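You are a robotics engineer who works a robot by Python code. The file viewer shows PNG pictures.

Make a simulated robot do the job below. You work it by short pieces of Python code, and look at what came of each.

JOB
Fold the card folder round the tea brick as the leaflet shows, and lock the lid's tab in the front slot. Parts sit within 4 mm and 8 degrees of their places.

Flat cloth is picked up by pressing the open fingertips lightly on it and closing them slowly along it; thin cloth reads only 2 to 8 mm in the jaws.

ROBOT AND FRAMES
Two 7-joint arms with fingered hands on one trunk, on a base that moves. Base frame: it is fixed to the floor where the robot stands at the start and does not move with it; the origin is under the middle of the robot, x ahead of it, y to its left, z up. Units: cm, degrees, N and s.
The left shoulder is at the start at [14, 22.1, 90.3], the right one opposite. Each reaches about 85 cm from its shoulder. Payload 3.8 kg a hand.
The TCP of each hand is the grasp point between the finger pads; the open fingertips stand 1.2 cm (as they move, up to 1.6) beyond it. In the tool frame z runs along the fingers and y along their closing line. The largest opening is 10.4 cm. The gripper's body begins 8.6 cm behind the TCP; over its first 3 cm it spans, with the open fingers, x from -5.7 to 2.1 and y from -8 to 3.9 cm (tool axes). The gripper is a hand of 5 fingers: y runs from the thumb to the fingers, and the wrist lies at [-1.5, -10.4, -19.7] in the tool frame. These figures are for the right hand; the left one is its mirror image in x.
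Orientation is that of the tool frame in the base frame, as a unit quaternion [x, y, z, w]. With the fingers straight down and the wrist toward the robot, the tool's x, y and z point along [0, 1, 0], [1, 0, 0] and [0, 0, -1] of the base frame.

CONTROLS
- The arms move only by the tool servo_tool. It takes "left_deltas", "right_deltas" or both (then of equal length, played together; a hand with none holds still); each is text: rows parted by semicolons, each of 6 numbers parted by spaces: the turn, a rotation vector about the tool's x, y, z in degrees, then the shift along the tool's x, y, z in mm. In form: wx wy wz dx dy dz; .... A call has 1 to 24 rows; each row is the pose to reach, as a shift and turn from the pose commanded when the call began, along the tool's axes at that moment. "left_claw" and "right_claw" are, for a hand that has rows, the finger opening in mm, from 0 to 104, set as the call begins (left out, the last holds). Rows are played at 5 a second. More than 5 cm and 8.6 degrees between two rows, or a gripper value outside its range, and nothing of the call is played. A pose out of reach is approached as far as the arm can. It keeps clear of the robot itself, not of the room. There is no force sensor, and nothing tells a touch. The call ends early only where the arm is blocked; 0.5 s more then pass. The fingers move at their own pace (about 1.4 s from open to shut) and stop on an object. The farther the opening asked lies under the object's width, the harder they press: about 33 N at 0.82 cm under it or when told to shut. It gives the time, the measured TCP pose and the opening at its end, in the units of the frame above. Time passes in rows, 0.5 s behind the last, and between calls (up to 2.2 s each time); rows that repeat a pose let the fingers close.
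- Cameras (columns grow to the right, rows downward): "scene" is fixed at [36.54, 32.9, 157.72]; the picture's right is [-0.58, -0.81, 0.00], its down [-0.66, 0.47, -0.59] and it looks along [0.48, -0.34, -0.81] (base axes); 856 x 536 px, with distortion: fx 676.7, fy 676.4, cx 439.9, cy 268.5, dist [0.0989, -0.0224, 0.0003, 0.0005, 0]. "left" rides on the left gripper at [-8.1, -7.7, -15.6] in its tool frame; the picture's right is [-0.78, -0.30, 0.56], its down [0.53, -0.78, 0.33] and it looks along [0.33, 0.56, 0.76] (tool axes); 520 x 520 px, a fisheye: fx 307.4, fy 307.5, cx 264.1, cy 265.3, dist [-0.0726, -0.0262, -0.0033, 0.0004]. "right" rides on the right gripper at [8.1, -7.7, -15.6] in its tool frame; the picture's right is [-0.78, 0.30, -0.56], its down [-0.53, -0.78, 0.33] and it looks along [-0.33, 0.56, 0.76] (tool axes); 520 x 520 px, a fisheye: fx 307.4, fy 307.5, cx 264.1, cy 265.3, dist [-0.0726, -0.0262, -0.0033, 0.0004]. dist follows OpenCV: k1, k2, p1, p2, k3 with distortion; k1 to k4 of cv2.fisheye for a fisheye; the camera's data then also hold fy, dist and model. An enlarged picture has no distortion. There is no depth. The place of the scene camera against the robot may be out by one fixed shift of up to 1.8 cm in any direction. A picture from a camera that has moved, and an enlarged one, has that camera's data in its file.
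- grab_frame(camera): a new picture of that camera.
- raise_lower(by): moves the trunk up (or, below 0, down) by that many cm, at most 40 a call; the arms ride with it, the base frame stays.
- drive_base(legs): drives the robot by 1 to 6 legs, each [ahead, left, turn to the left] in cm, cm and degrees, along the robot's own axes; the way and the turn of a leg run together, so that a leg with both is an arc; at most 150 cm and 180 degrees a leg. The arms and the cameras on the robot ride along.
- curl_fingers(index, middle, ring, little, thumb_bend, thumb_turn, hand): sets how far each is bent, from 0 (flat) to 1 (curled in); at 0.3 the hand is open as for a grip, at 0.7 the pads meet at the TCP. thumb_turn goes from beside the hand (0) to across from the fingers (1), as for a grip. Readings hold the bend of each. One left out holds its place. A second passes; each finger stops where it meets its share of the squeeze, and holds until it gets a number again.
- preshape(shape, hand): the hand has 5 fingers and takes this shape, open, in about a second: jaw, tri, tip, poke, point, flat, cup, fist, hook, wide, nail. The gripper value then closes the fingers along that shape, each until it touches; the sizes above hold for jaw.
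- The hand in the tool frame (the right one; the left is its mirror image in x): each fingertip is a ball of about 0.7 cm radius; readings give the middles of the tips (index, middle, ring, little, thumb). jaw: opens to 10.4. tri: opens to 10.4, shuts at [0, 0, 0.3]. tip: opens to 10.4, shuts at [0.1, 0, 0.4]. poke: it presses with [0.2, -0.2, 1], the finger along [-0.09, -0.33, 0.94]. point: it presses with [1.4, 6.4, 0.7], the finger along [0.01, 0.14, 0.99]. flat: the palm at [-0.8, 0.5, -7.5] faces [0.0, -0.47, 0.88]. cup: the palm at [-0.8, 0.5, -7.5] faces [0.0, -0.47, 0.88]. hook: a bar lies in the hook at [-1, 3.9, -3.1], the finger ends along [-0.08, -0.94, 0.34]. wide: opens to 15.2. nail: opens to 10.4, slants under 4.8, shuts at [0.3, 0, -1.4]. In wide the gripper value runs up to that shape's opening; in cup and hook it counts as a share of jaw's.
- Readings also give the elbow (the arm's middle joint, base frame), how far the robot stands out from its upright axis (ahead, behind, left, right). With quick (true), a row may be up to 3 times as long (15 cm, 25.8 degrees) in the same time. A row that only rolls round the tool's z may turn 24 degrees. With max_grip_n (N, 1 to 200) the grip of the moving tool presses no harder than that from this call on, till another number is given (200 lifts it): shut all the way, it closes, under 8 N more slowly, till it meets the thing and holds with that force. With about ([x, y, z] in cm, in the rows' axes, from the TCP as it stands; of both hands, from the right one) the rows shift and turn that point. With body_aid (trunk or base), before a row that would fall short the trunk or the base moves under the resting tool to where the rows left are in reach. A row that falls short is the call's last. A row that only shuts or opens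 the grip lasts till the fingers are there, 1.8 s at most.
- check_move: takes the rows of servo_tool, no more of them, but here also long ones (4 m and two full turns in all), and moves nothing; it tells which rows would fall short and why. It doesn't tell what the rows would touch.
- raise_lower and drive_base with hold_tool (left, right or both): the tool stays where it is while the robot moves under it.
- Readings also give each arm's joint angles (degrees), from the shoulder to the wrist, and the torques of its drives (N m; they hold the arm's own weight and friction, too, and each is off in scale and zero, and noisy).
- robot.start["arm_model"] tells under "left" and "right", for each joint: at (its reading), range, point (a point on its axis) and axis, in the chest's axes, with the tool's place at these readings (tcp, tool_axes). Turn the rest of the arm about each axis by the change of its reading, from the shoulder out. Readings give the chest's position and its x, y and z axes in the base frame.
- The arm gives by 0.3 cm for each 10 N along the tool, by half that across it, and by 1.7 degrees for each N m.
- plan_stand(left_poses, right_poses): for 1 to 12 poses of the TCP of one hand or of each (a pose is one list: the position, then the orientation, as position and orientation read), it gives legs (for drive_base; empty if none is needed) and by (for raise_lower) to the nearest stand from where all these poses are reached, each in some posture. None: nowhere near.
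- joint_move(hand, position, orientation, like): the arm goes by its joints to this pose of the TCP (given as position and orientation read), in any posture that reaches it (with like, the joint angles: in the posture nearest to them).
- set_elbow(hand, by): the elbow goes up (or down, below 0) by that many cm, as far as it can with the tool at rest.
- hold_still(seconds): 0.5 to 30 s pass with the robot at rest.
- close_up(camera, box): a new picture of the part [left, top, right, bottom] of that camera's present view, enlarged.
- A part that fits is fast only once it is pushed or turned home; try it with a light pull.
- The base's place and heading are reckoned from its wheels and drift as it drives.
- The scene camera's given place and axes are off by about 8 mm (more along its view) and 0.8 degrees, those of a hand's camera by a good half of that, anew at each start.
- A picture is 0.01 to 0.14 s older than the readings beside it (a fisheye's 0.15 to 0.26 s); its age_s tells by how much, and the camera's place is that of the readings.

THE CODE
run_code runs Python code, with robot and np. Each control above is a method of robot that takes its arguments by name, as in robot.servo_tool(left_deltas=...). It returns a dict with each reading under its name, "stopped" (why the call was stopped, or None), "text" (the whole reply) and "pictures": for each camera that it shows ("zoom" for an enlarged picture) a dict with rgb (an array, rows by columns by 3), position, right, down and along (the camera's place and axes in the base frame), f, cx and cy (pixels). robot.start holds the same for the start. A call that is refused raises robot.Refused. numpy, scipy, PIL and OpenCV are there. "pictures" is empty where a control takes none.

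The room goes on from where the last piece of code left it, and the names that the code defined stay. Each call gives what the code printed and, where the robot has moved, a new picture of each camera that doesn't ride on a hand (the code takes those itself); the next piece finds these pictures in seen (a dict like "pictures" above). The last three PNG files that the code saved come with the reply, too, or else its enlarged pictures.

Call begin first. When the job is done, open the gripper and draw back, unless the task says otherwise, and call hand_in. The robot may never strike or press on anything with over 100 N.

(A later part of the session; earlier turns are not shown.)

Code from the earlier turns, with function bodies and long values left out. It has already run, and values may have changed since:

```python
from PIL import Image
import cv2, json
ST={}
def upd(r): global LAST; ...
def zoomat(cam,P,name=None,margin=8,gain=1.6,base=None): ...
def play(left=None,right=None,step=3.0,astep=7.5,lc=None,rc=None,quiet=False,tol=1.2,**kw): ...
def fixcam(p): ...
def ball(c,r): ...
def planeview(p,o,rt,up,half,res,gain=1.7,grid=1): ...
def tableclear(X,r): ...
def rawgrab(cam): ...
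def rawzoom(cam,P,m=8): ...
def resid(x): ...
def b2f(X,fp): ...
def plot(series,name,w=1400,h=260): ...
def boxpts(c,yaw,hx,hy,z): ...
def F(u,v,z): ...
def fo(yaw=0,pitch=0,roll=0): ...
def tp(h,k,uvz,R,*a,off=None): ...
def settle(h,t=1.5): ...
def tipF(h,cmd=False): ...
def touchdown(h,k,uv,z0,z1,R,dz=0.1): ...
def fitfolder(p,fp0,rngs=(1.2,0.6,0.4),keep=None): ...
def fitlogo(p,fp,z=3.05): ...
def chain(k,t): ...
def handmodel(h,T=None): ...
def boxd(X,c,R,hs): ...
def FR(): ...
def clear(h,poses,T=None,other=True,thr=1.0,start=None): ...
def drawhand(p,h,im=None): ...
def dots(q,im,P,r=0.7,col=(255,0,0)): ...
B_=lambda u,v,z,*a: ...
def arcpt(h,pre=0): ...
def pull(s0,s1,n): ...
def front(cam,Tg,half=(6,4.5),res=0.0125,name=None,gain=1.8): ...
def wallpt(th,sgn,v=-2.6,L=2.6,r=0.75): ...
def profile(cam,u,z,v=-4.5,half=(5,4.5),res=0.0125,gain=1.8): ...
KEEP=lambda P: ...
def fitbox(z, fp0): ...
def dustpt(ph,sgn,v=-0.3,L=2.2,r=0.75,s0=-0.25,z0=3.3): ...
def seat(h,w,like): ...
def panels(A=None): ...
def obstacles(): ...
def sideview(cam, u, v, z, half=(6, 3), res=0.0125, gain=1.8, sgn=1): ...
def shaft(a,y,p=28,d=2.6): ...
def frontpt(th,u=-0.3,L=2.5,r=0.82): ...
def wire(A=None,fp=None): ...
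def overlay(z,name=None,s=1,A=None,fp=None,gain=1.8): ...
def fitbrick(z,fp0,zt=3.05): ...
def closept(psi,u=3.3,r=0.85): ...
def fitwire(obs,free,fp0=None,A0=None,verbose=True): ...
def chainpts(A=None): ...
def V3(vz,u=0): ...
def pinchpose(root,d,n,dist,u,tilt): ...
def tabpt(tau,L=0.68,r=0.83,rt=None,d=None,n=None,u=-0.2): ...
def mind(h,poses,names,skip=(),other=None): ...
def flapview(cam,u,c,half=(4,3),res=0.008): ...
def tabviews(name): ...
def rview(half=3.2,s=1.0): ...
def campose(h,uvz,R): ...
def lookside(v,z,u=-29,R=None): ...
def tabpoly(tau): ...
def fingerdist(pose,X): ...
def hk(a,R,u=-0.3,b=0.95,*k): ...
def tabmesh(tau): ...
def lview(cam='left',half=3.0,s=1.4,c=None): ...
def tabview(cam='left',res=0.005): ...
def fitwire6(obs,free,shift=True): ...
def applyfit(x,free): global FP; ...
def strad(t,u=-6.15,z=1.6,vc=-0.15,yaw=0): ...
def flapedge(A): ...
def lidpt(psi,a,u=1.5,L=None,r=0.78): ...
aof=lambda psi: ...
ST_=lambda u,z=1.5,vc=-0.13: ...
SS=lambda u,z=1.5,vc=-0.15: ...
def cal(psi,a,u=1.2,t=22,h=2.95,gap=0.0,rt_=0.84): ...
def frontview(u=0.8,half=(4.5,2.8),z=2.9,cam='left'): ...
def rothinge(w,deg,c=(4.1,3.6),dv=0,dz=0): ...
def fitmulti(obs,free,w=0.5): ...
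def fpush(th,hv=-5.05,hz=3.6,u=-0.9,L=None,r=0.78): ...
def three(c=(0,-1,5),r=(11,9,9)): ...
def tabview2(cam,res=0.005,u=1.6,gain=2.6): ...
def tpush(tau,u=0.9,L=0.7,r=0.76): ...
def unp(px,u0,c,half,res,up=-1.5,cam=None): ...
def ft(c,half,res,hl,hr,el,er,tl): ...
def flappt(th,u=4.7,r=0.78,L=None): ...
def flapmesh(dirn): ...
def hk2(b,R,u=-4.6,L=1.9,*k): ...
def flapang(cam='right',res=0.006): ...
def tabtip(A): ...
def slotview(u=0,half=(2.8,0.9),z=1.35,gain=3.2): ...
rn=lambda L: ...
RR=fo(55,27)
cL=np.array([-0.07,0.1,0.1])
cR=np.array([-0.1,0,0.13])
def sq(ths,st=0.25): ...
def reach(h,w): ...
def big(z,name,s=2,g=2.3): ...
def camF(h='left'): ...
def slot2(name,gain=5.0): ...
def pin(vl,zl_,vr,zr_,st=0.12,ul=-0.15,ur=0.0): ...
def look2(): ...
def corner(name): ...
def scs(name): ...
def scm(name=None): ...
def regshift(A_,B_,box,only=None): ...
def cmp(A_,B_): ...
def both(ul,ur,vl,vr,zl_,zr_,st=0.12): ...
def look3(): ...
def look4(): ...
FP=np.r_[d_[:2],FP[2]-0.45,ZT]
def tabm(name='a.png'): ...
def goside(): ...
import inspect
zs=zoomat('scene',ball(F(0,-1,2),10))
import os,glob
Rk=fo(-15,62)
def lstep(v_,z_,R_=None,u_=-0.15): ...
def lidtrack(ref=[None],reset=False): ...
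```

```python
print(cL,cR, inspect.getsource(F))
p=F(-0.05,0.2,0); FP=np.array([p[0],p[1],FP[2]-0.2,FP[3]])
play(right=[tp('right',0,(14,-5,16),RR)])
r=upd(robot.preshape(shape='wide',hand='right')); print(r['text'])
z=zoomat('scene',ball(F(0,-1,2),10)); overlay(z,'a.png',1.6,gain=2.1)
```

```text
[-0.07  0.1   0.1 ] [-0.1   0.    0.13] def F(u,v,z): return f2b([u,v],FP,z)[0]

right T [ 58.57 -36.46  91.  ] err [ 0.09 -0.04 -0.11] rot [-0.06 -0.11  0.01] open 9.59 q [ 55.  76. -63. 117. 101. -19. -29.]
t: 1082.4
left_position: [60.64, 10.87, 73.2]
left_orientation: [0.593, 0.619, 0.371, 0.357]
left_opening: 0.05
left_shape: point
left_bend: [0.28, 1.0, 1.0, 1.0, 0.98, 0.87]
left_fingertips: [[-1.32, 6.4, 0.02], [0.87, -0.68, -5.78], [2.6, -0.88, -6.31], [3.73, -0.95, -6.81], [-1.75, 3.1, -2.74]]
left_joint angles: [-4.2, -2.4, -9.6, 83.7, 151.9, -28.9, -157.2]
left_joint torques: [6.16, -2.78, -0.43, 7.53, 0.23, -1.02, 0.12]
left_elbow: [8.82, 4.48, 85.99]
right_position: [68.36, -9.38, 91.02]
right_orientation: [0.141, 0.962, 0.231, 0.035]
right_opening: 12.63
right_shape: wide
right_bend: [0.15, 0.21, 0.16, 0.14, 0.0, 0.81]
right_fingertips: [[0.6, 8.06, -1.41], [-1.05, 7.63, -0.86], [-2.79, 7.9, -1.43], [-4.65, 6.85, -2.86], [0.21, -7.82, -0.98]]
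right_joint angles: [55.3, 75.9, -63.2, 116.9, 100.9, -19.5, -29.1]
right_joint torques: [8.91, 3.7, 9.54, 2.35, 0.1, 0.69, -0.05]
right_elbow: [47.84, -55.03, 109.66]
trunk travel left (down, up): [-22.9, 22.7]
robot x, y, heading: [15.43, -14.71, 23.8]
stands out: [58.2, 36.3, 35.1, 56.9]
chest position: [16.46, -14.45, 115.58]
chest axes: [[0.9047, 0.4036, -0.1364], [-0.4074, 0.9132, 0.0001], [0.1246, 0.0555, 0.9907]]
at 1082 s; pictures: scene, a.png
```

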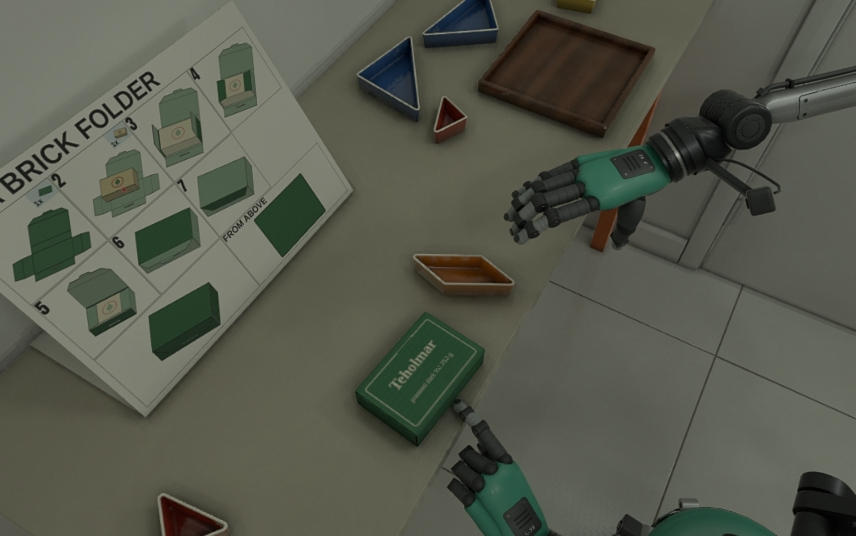

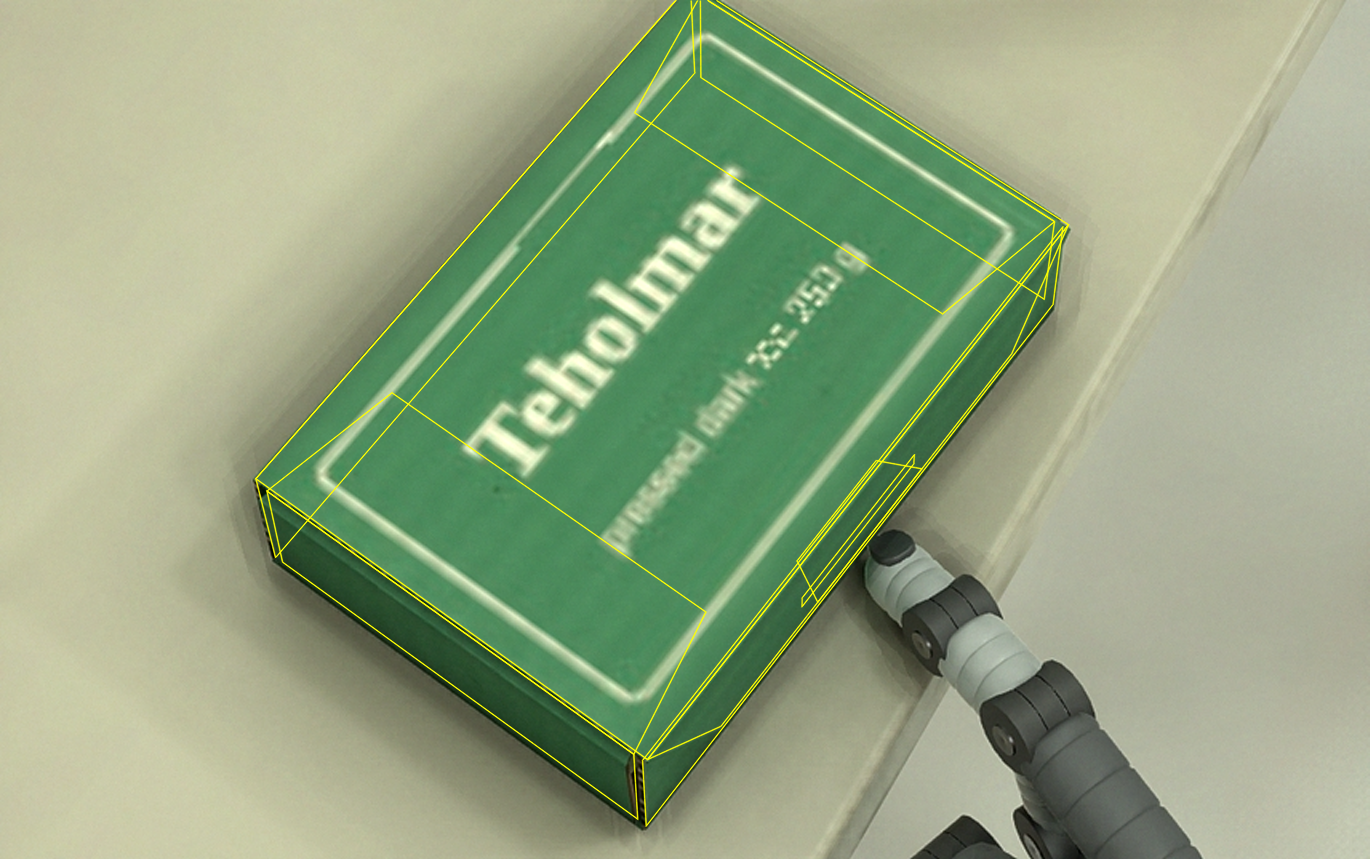

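```python
Rw=fo(90,0)
w=[(F(8,-3,17),fo(75,12)),(F(0,-2.2,9),Rw)]
print(reach('right',w)); clear('right',w,thr=1.5)
play(right=w,rc=152); upd(robot.hold_still(seconds=0.6)); print(ST['right_opening'],ST['right_bend'],ST['right_fingertips']); print(tipF('right'))
three((0,-1,5),(13,10,12));
```

```text
True
right clearance {}
right T [ 65.5  -17.76  86.86] err [-0.07 -0.14 -0.04] rot [-0.25 -0.05 -0.09] open 15.21 q [ 79.  19. -74.  66.  95. -64. -45.]
15.21 [0.15, 0.16, 0.13, 0.0, 0.0, 1.0] [[0.67, 8.19, -1.4], [-1.09, 8.36, -1.26], [-2.7, 8.45, -1.66], [-4.57, 7.79, -3.79], [-0.02, -8.44, -1.52]]
[[-8.04 -2.91 10.33]
 [-8.21 -1.15 10.18]
 [-8.3   0.46 10.57]
 [-7.64  2.34 12.7 ]
 [ 8.59 -2.21 10.43]]
at 1086 s; pictures: scene, a.png, b.png, c.png
```

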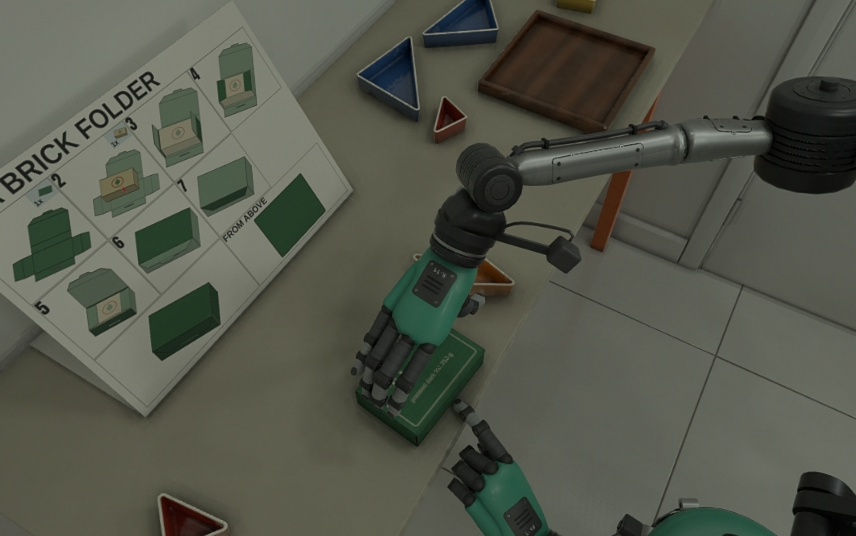

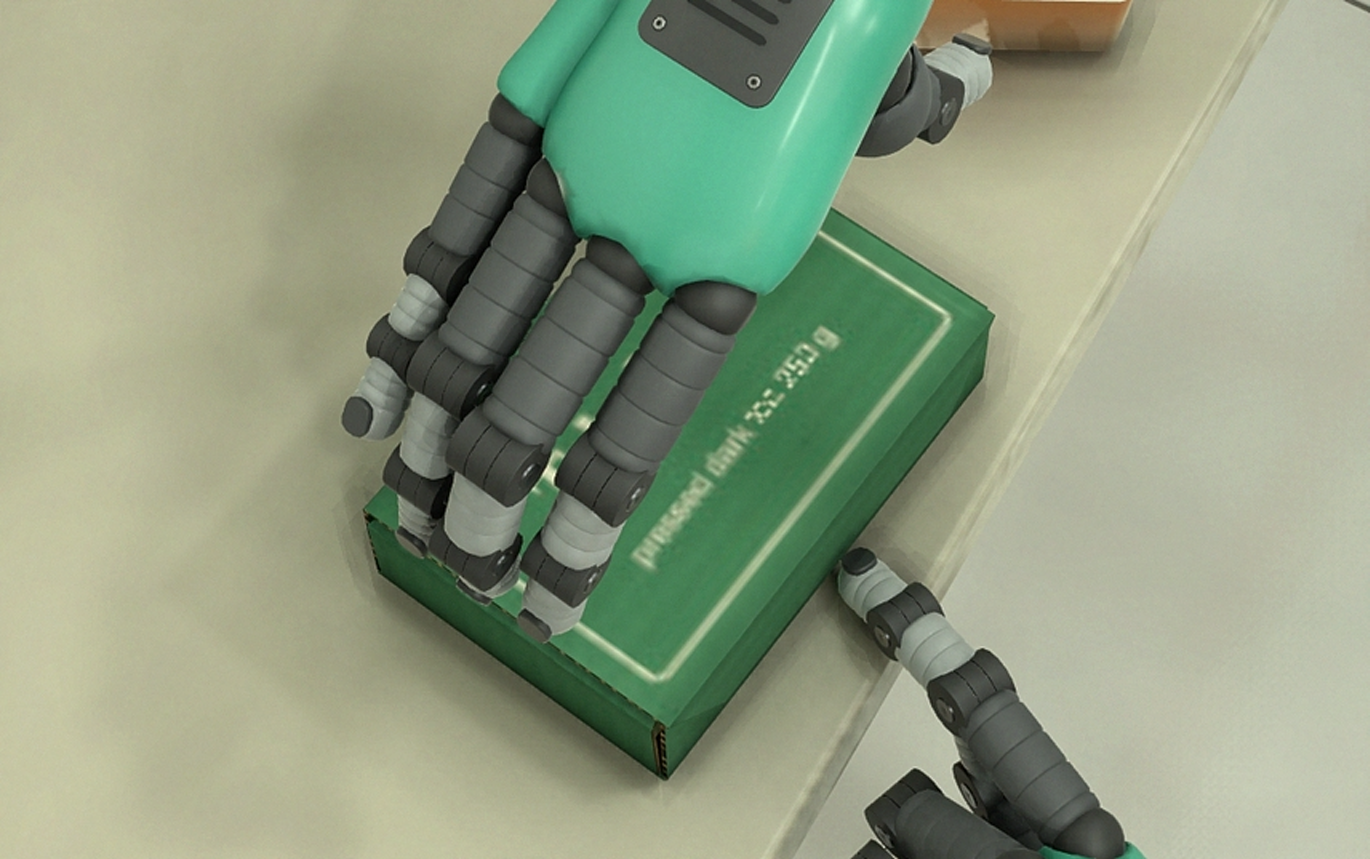

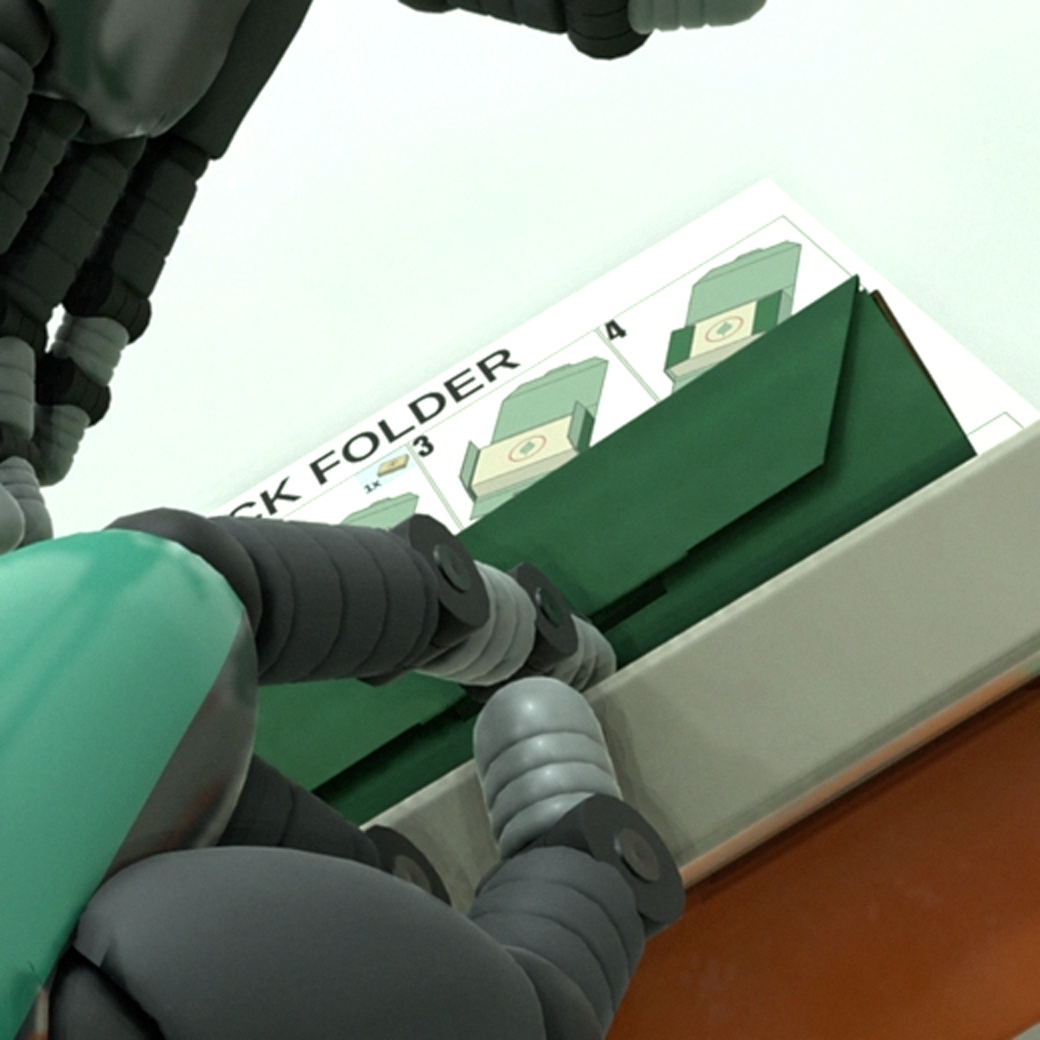

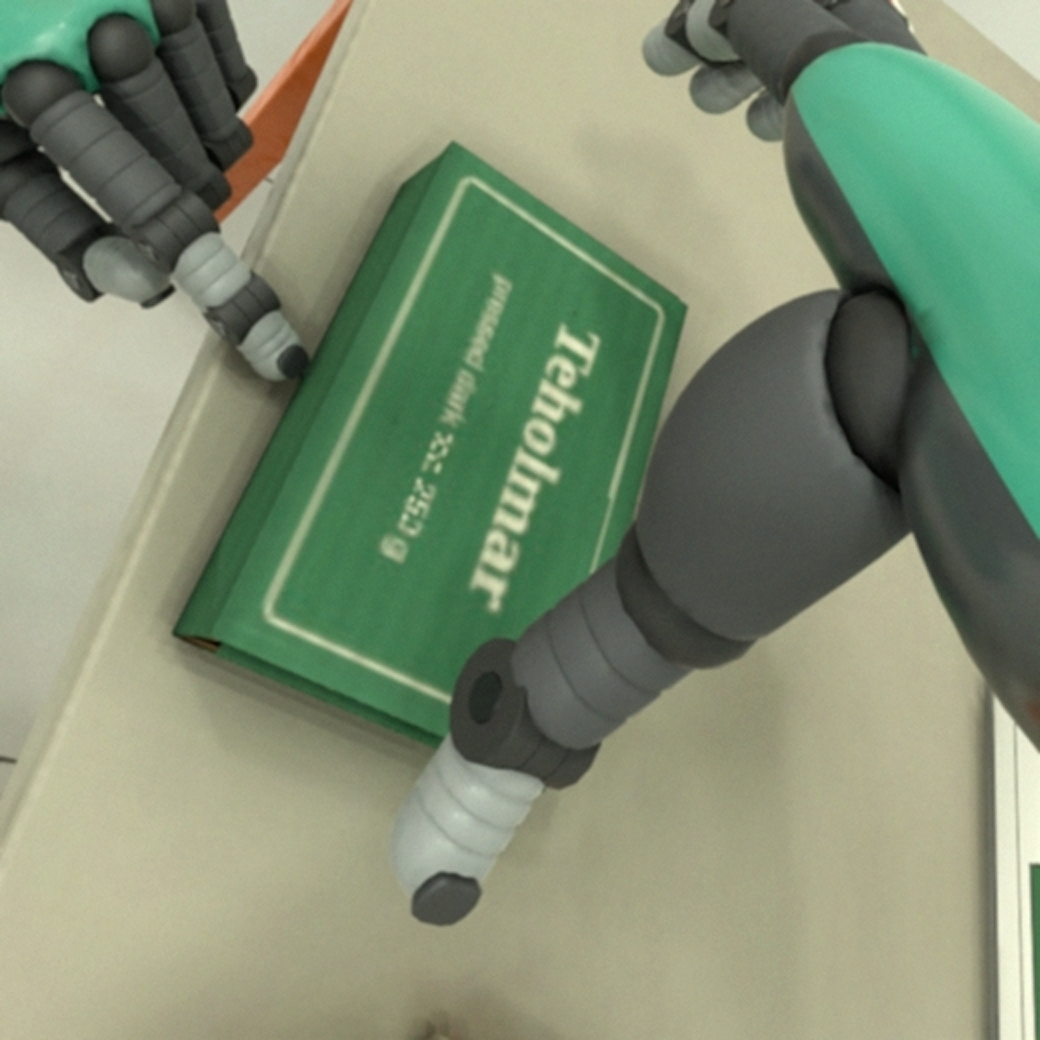

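```python
play(right=[(F(3,-1,14),fo(75,4))],left=[tp('left',0,(-0.15,-7.0,0.95),Rk,0.5)])
upd(robot.preshape(shape='point',hand='right')); upd(robot.hold_still(seconds=0.6)); print(ST['right_fingertips'],ST['right_opening'])
Rq=fo(70,4)
w=[tp('right',0,(3,2,11),Rq),tp('right',0,(0.2,3.6,6),Rq),tp('right',0,(0.2,3.7,4.7),Rq,0.5)]
print(reach('right',w)); clear('right',w,thr=1.0)
```

```text
left T [ 58.65 -14.61  73.19] err [-0.03 -0.04 -0.14] rot [-0.1   0.06 -0.15] open 0.05 q [  -6.   -2.  -10.   86.  154.  -29. -158.]
right T [ 66.47 -20.73  91.85] err [ 0.07  0.02 -0.05] rot [ 0.24 -0.06 -0.04] open 15.21 q [ 82.  30. -74.  79.  92. -57. -26.]
[[1.45, 6.24, 0.06], [-0.91, -0.71, -5.78], [-2.47, -1.0, -6.28], [-3.69, -0.92, -6.57], [1.8, 3.05, -2.73]] 0.02
True
right clearance {('lid', 'i3T'): 0.35, ('back', 'i3T'): 0.65, ('lid', 'i3'): 0.79}
at 1089 s; pictures: scene
```

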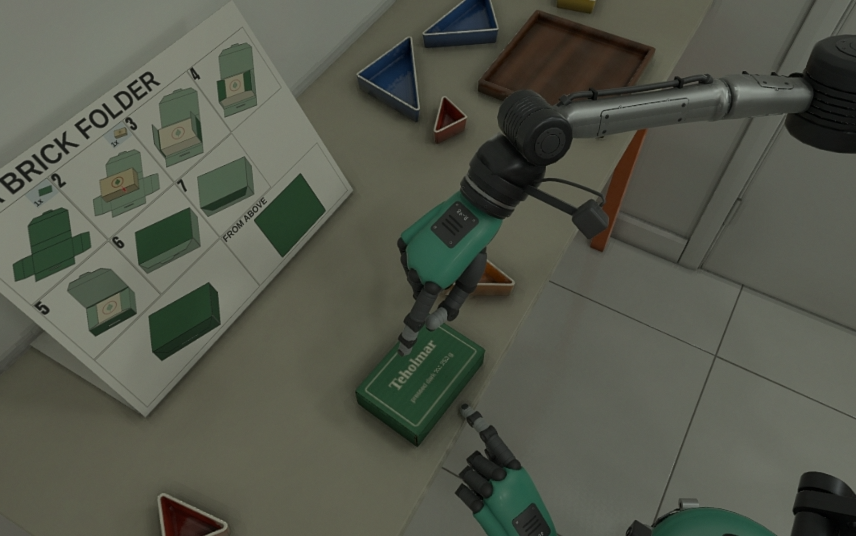

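```python
play(right=w+[tp('right',0,(0.2,3.75,4.2),Rq,0.25),tp('right',0,(0.35,3.75,3.5),Rq,0.15)]); upd(robot.hold_still(seconds=0.4)); print(tipF('right')[0]); lidtrack(reset=True); look4()
play(right=[tp('right',0,(0.35,3.3,3.5),Rq,0.08)]); upd(robot.hold_still(seconds=0.4)); print(tipF('right')[0]); lidtrack(); look4()
```

```text
right T [ 69.8  -24.87  81.37] err [-0.03  0.09  0.31] rot [ 1.03 -0.26  0.03] open 0.02 q [ 72.  28. -74.  66.  92. -49. -38.]
Traceback (most recent call last):
  File "code251", line 1, in <module>
    play(right=w+[tp('right',0,(0.2,3.75,4.2),Rq,0.25),tp('right',0,(0.35,3.75,3.5),Rq,0.15)]); upd(robot.hold_still(seconds=0.4)); print(tipF('right')[0]); lidtrack(reset=True); look4()
                                                                                                    ~~~~~~~~~~~~~~~~^^^^^^^^^^^^^
Refused: 0.4 is not a number from 0.5 to 30
at 1093 s; pictures: scene
```

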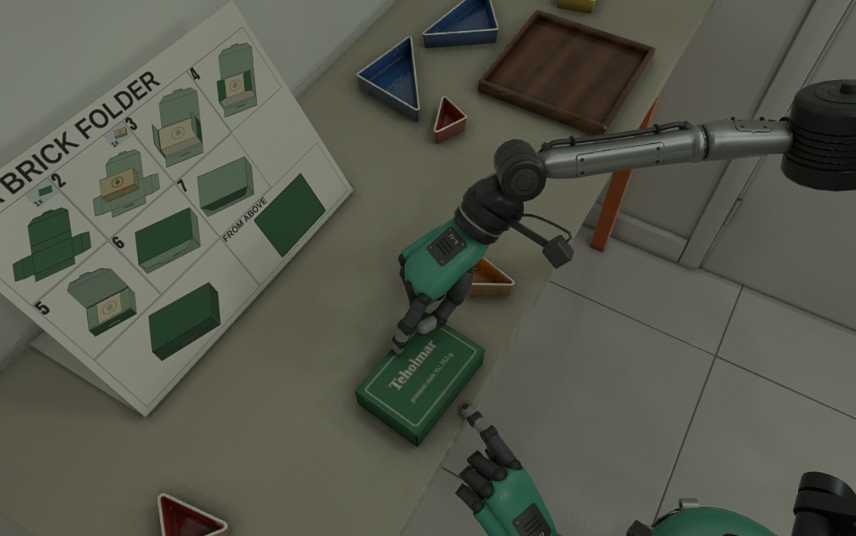

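```python
upd(robot.hold_still(seconds=0.5)); print(tipF('right')[0]); lidtrack(reset=True); look4()
play(right=[tp('right',0,(0.35,3.25,3.5),Rq,0.08)]); upd(robot.hold_still(seconds=0.5)); print(tipF('right')[0]); lidtrack(); look4()
```

```text
[0.25 3.67 4.12]

slot low 1.080 flap bottom 0.339 tanb 0.232
right T [ 69.48 -24.82  81.43] err [0.15 0.08 0.37] rot [ 1.09 -0.67 -0.09] open 0.0 q [ 72.  29. -74.  68.  92. -48. -36.]
[0.41 3.36 4.19]
  lid BL,BR,FL,FR [(0.0, -0.25), (0.08, -0.35), (-0.01, -0.26), (-0.02, -0.26)]
slot low 1.076 flap bottom 0.328 tanb 0.232
at 1095 s; pictures: scene, a.png, b.png, c.png
```

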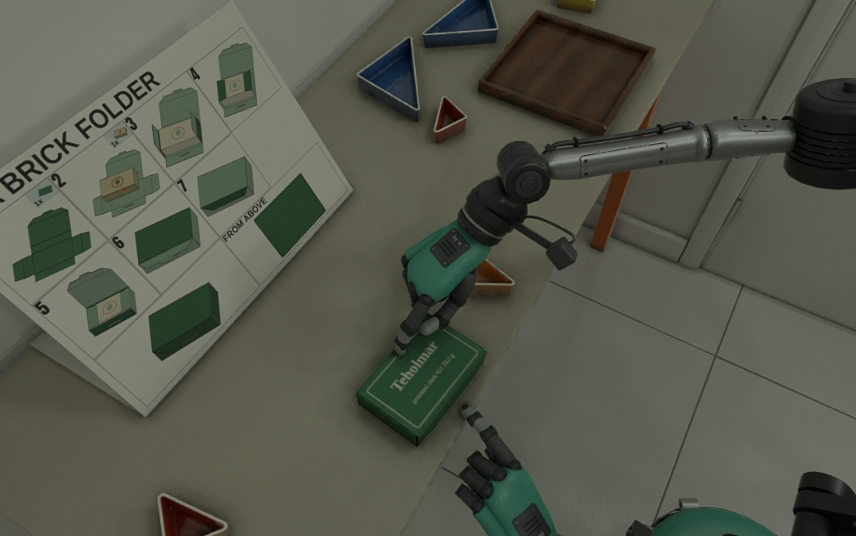

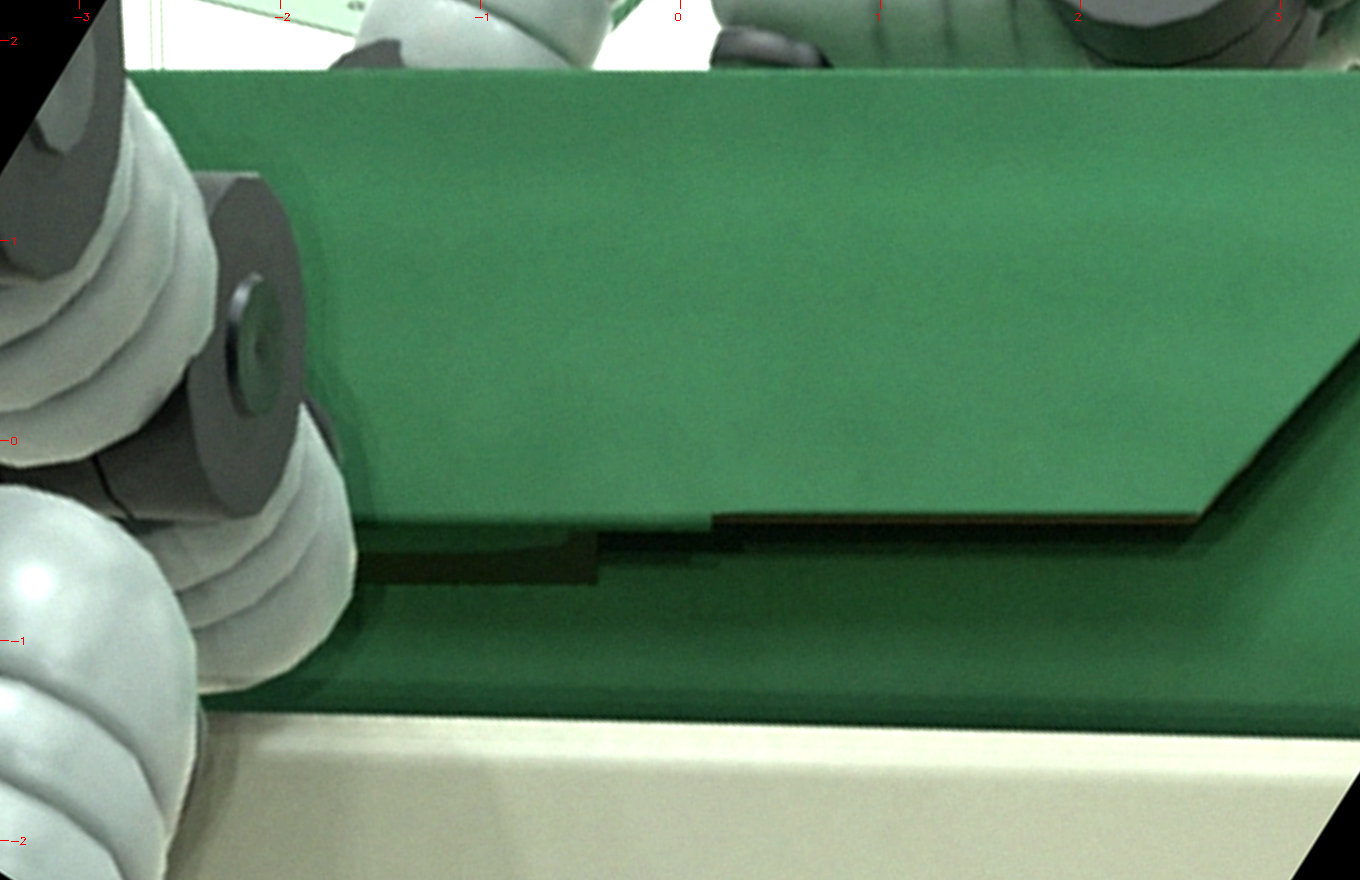

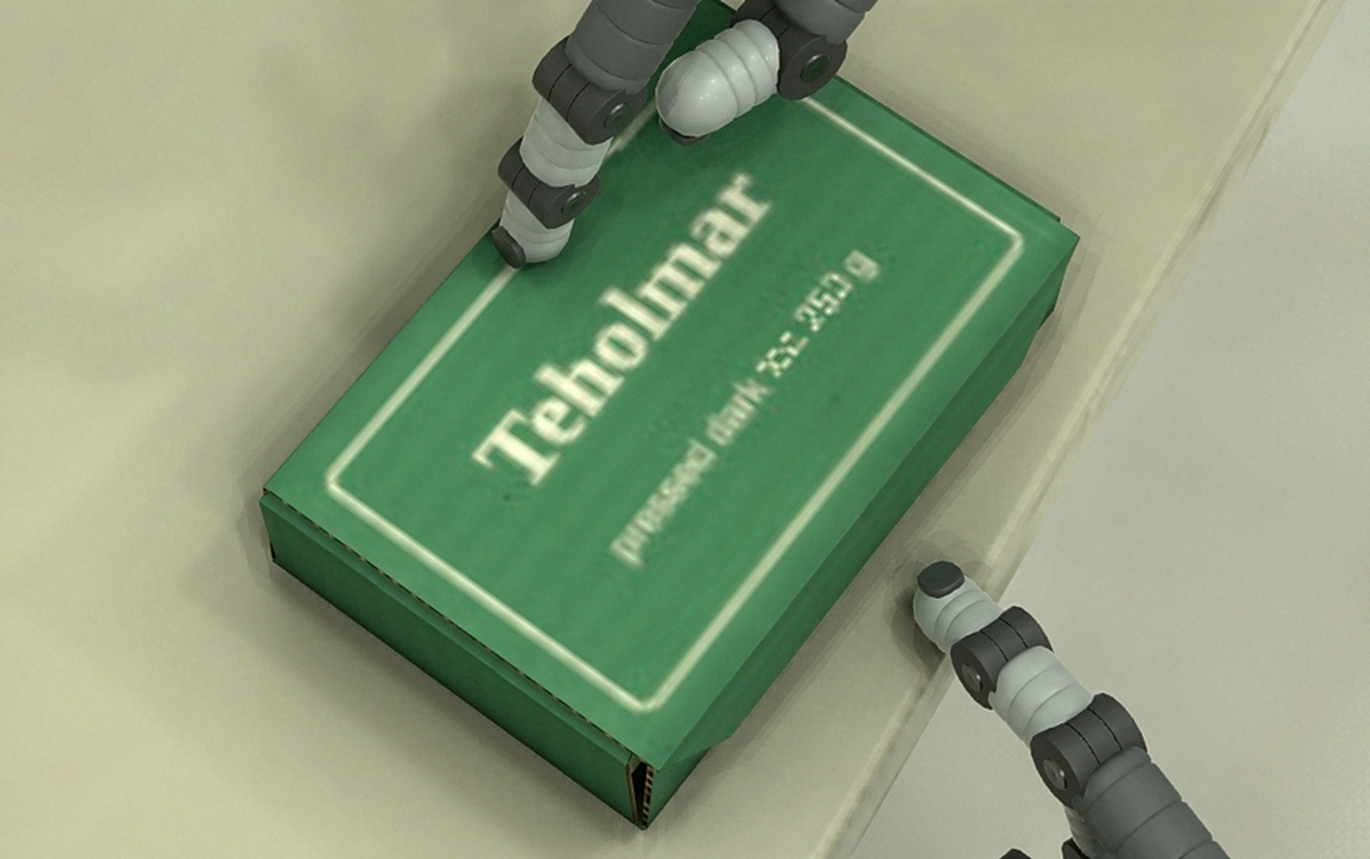

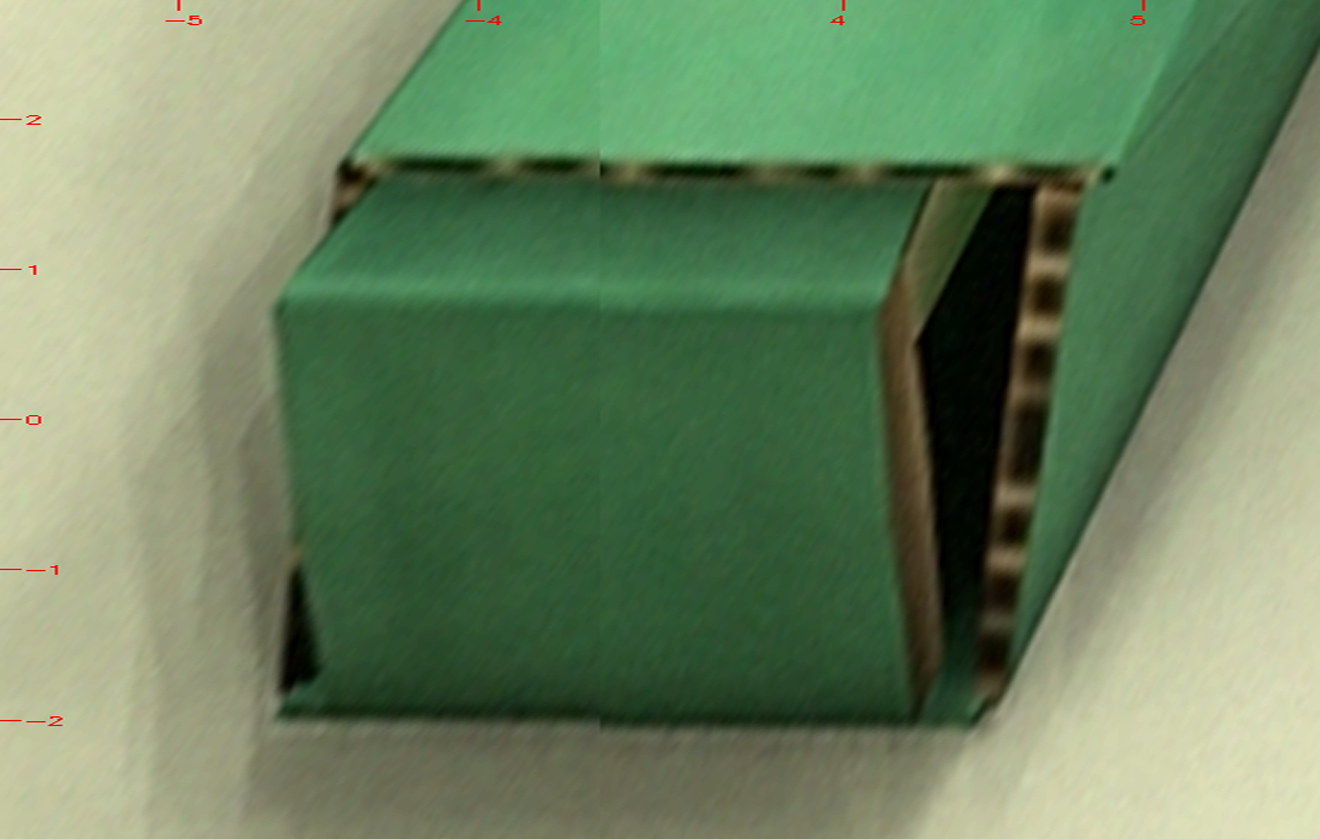

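```python
lidtrack(reset=True)
play(left=[tp('left',0,(-0.1,-6.2,0.82),Rk,0.3)],quiet=True)
for v_,z_ in((-5.85,0.8),(-5.8,0.95),(-5.78,1.1),(-5.78,1.22)):
    lstep(v_,z_,u_=-0.1); lidtrack()
os.remove('b.png')
```

```text
cmd -5.85 0.8 tip [-0.06 -5.6   0.9 ] slot low 1.124 flap bottom 0.333 tanb 0.247
  lid BL,BR,FL,FR [(0.01, -0.01), (0.0, 0.0), (0.01, -0.01), (0.01, -0.01)]
cmd -5.8 0.95 tip [-0.07 -5.72  0.93] slot low 1.103 flap bottom 0.330 tanb 0.238
  lid BL,BR,FL,FR [(0.01, -0.01), (-0.02, -0.01), (0.01, -0.01), (0.01, -0.02)]
cmd -5.78 1.1 tip [-0.24 -5.68  0.9 ] slot low 1.145 flap bottom 0.332 tanb 0.240
  lid BL,BR,FL,FR [(0.02, -0.01), (-0.07, -0.01), (0.02, 0.0), (0.03, -0.01)]
cmd -5.78 1.22 tip [-0.13 -5.8   1.05] slot low 1.190 flap bottom 0.388 tanb 0.232
  lid BL,BR,FL,FR [(0.02, -0.01), (0.02, 0.0), (0.04, 0.01), (0.05, 0.0)]
at 1102 s; pictures: scene, a.png, c.png
```

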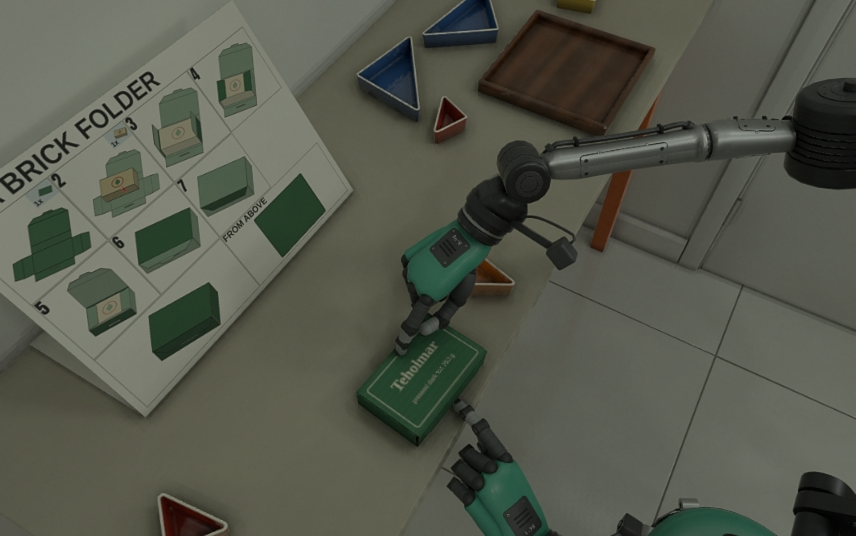

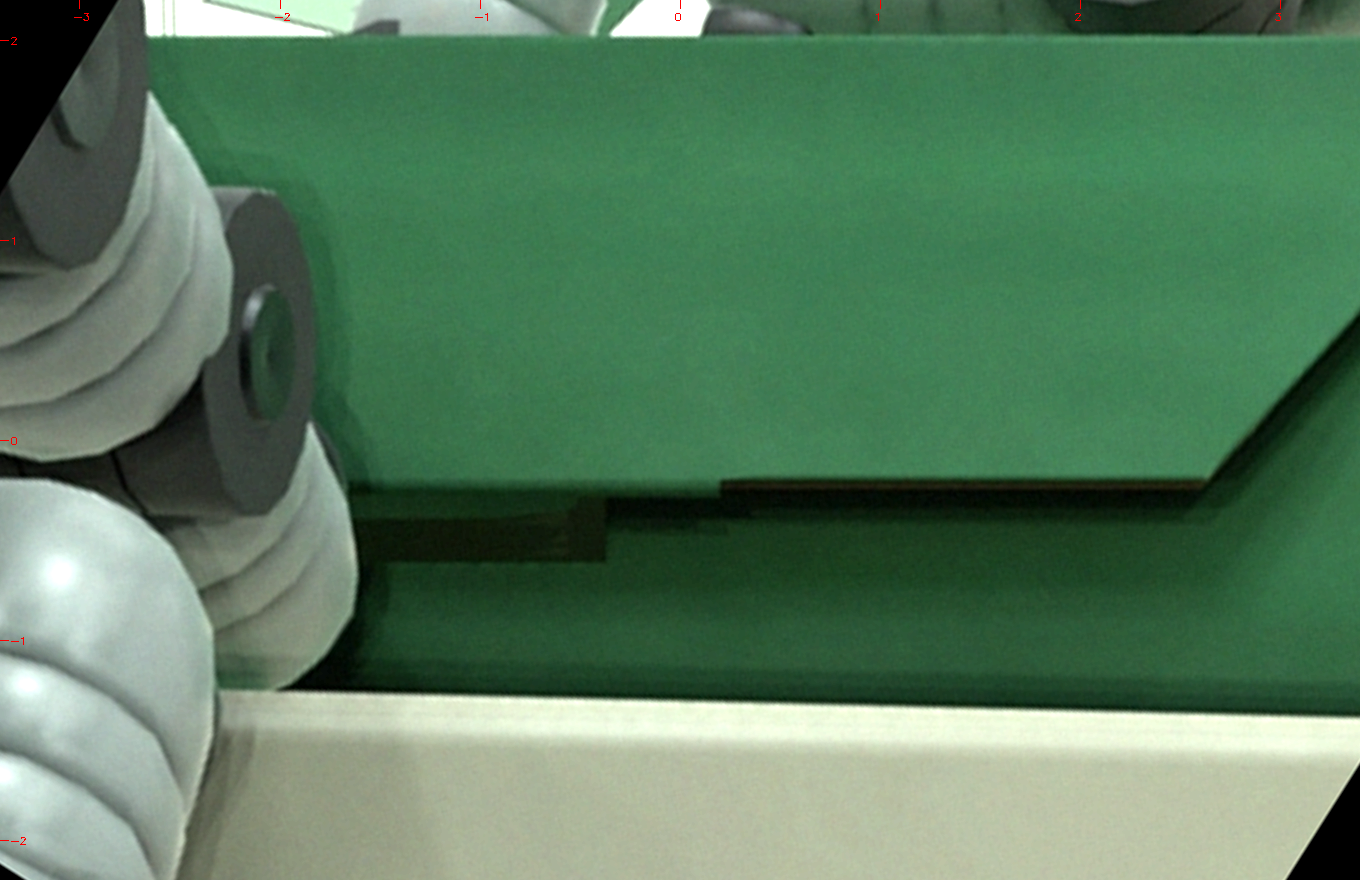

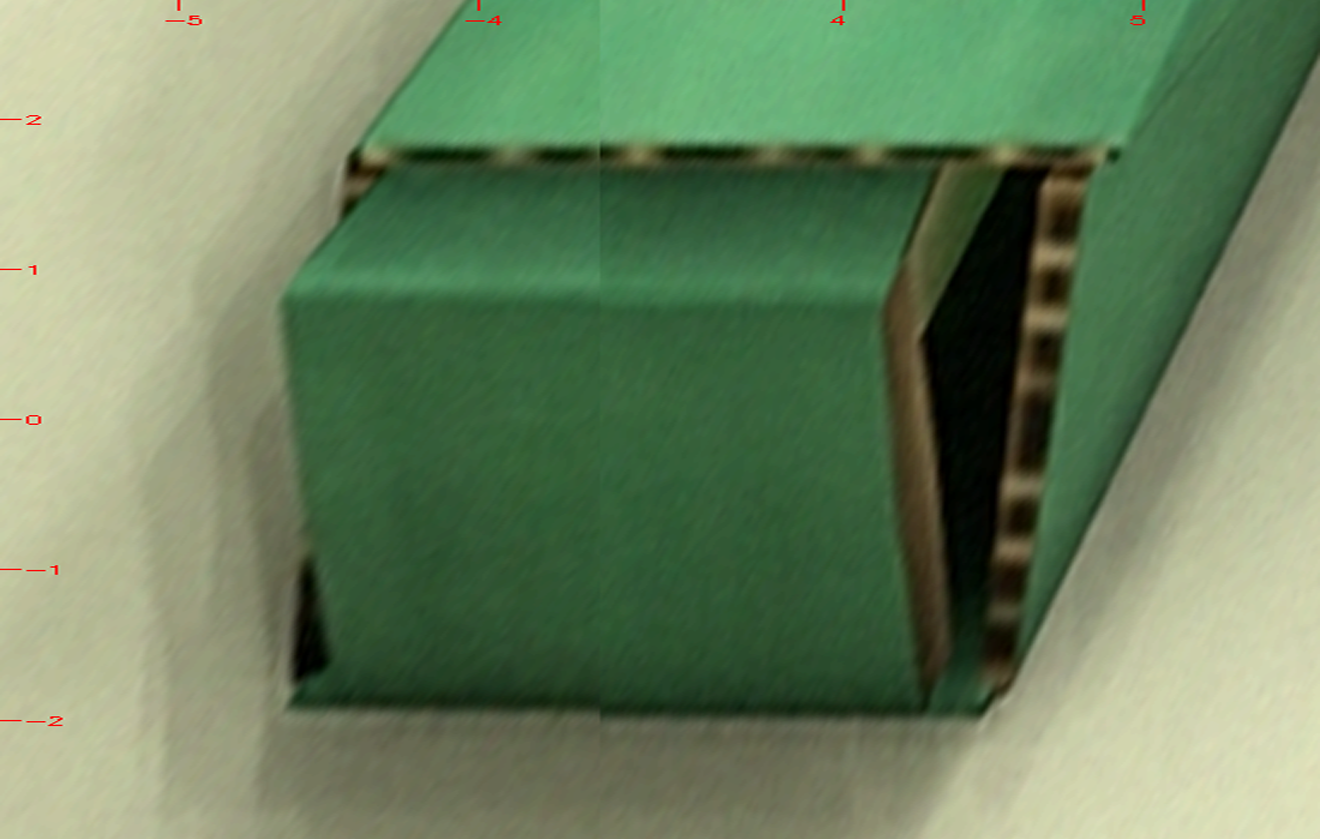

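```python
def look5(save=True):
    im=profile('left',1.7,1.4,v=-4.8,half=(1.7,0.6),res=0.004,gain=4.5).astype(float)
    c=camF(); tb=(1.3-c[2])/(-4.8-c[1]); X=lambda a,b:slice(int(a/0.004),int(b/0.004)); y=np.arange(im.shape[0])
    def peak(d,a,b):
        k=a+np.argmax(d[a:b]); w=np.clip(d[k-4:k+5],0,None); return (w*y[k-4:k+5]).sum()/w.sum()
    g=im[:,X(0.75,1.05),1].mean(1); r=im[:,X(0.75,1.05),0].mean(1); ys=peak(np.gradient(cv2.GaussianBlur(g[:,None],(1,5),0)[:,0]),110,280)
    gr=cv2.GaussianBlur((g-r)[:,None],(1,9),0)[:,0]; yt=peak(-np.gradient(gr),int(ys)-66,int(ys)-8)
    yf=peak(-np.gradient(im[:,X(2.8,3.2),1].mean(1)),max(int(ys)-160,5),int(ys)-55)
    d=(yt-yf)*0.004
    print('tanb %.3f slot-low row %.0f  tip over slot-low %.3f flap over slot-low %.3f alpha %.1f'%(tb,ys,(ys-yt)*0.004,(ys-yf)*0.004,np.degrees(np.arctan2(0.87*tb+0.06-d,0.8))))
    if save: Image.fromarray(cv2.resize(np.clip(im,0,255).astype(np.uint8),None,fx=1.4,fy=2,interpolation=cv2.INTER_CUBIC)).save('a.png')
def lstep(v_,z_,R_=None,u_=-0.1):
    play(left=[tp('left',0,(u_,v_,z_),Rk if R_ is None else R_,0.06)],quiet=True); upd(robot.hold_still(seconds=0.5)); print('cmd',v_,z_,end=' '); look5(); lidtrack(); scm('c.png')
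look5()
for v_,z_ in((-5.78,1.32),(-5.78,1.42)): lstep(v_,z_)
```

```text
tanb 0.232 slot-low row 204  tip over slot-low 0.218 flap over slot-low 0.421 alpha 4.2
cmd -5.78 1.32 tanb 0.228 slot-low row 156  tip over slot-low 0.202 flap over slot-low 0.430 alpha 2.2
  lid BL,BR,FL,FR [(0.03, 0.1), (-0.01, 0.03), (0.11, 0.18), (0.15, 0.16)]
cmd -5.78 1.42 tanb 0.216 slot-low row 146  tip over slot-low 0.200 flap over slot-low 0.427 alpha 1.5
  lid BL,BR,FL,FR [(0.04, 0.11), (0.05, 0.06), (0.12, 0.19), (0.17, 0.18)]
at 1105 s; pictures: scene, a.png, c.png
```

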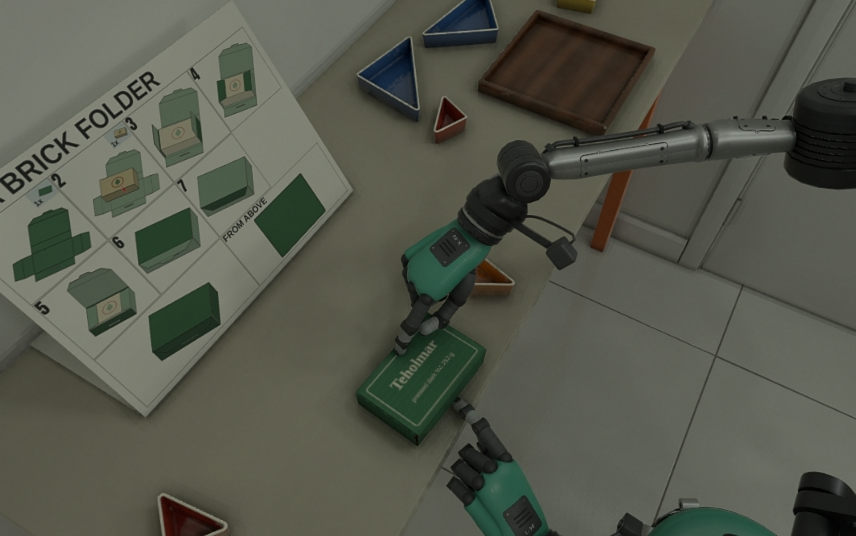

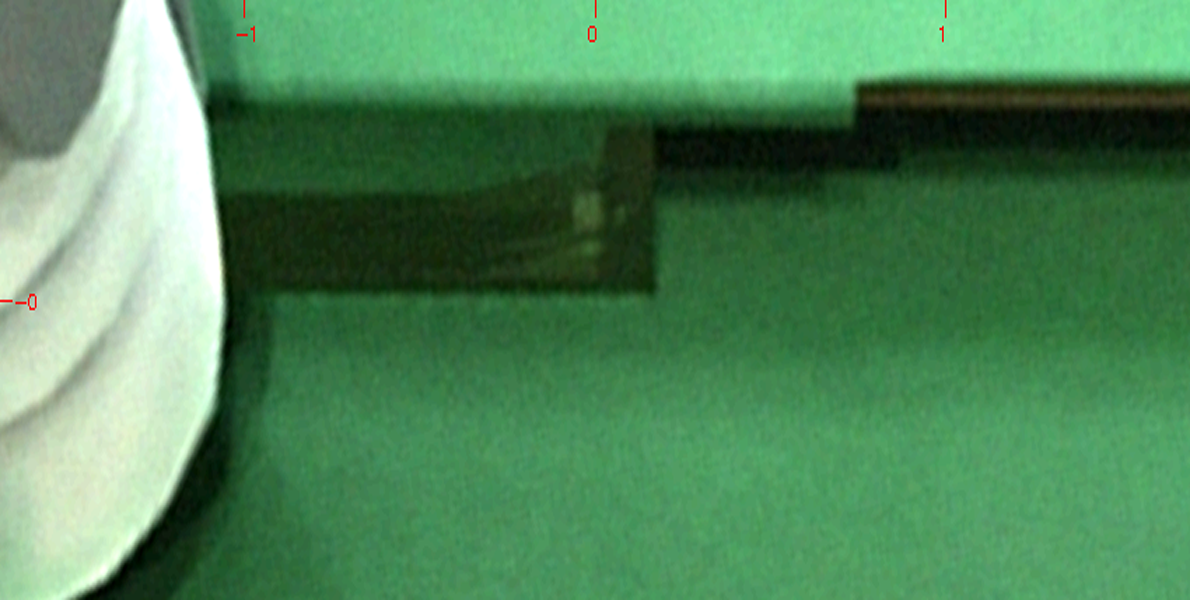

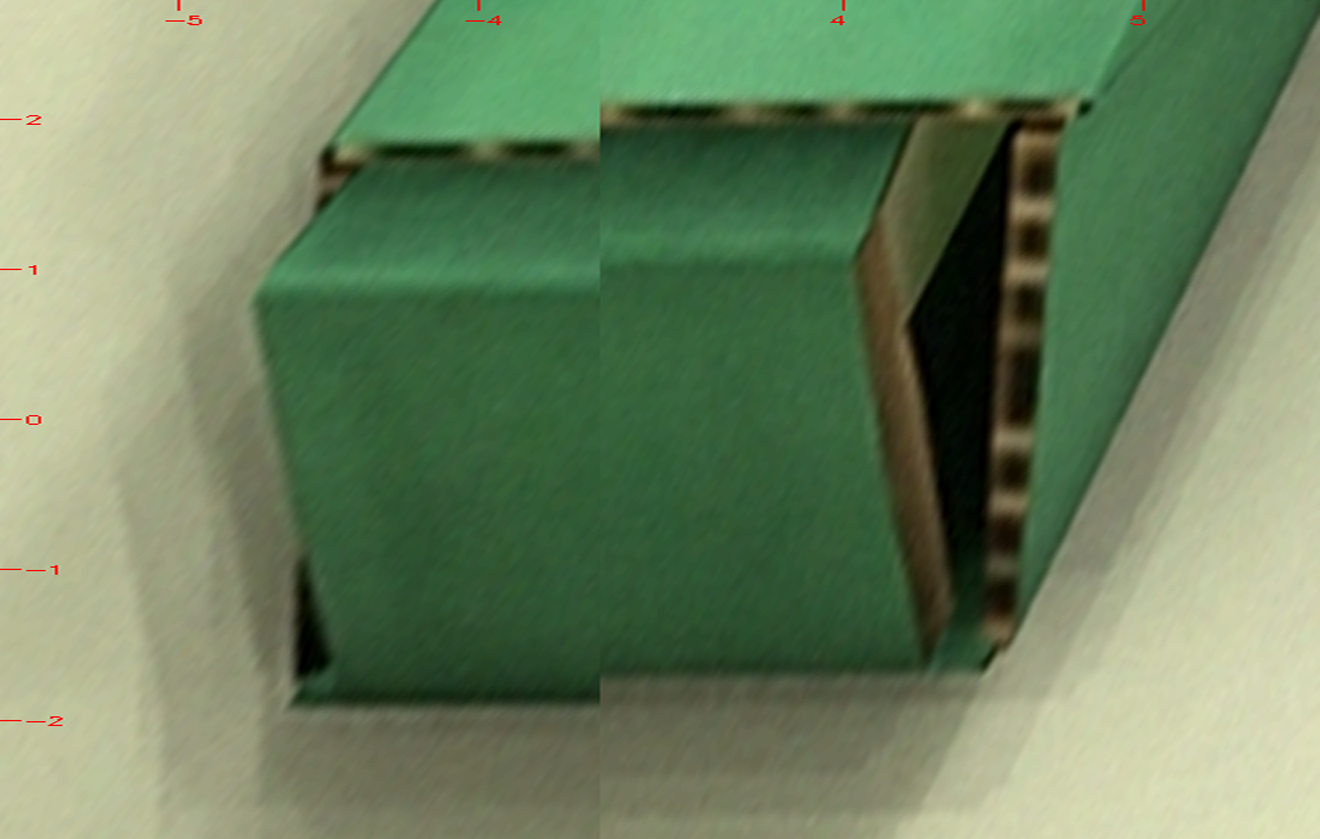

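```python
def rstep(v_,z_):
    play(right=[tp('right',0,(0.35,v_,z_),Rq,0.06)],quiet=True); upd(robot.hold_still(seconds=0.5)); print('right',v_,z_,tipF('right')[0],tipF('left')[0],end=' '); look5(); lidtrack(); scm('c.png')
rstep(3.1,3.4); rstep(2.95,3.3)
```

```text
right 3.1 3.4 [0.37 3.33 4.16] [-0.09 -5.75  1.41] tanb 0.219 slot-low row 140  tip over slot-low 0.199 flap over slot-low 0.435 alpha 1.0
  lid BL,BR,FL,FR [(0.04, 0.12), (0.07, -0.04), (0.13, 0.2), (0.18, 0.2)]
right 2.95 3.3 [0.26 3.3  4.12] [-0.07 -5.79  1.31] tanb 0.221 slot-low row 147  tip over slot-low 0.201 flap over slot-low 0.430 alpha 1.6
  lid BL,BR,FL,FR [(0.04, 0.1), (-0.01, -0.12), (0.11, 0.17), (0.16, 0.16)]
at 1108 s; pictures: scene, a.png, c.png
```

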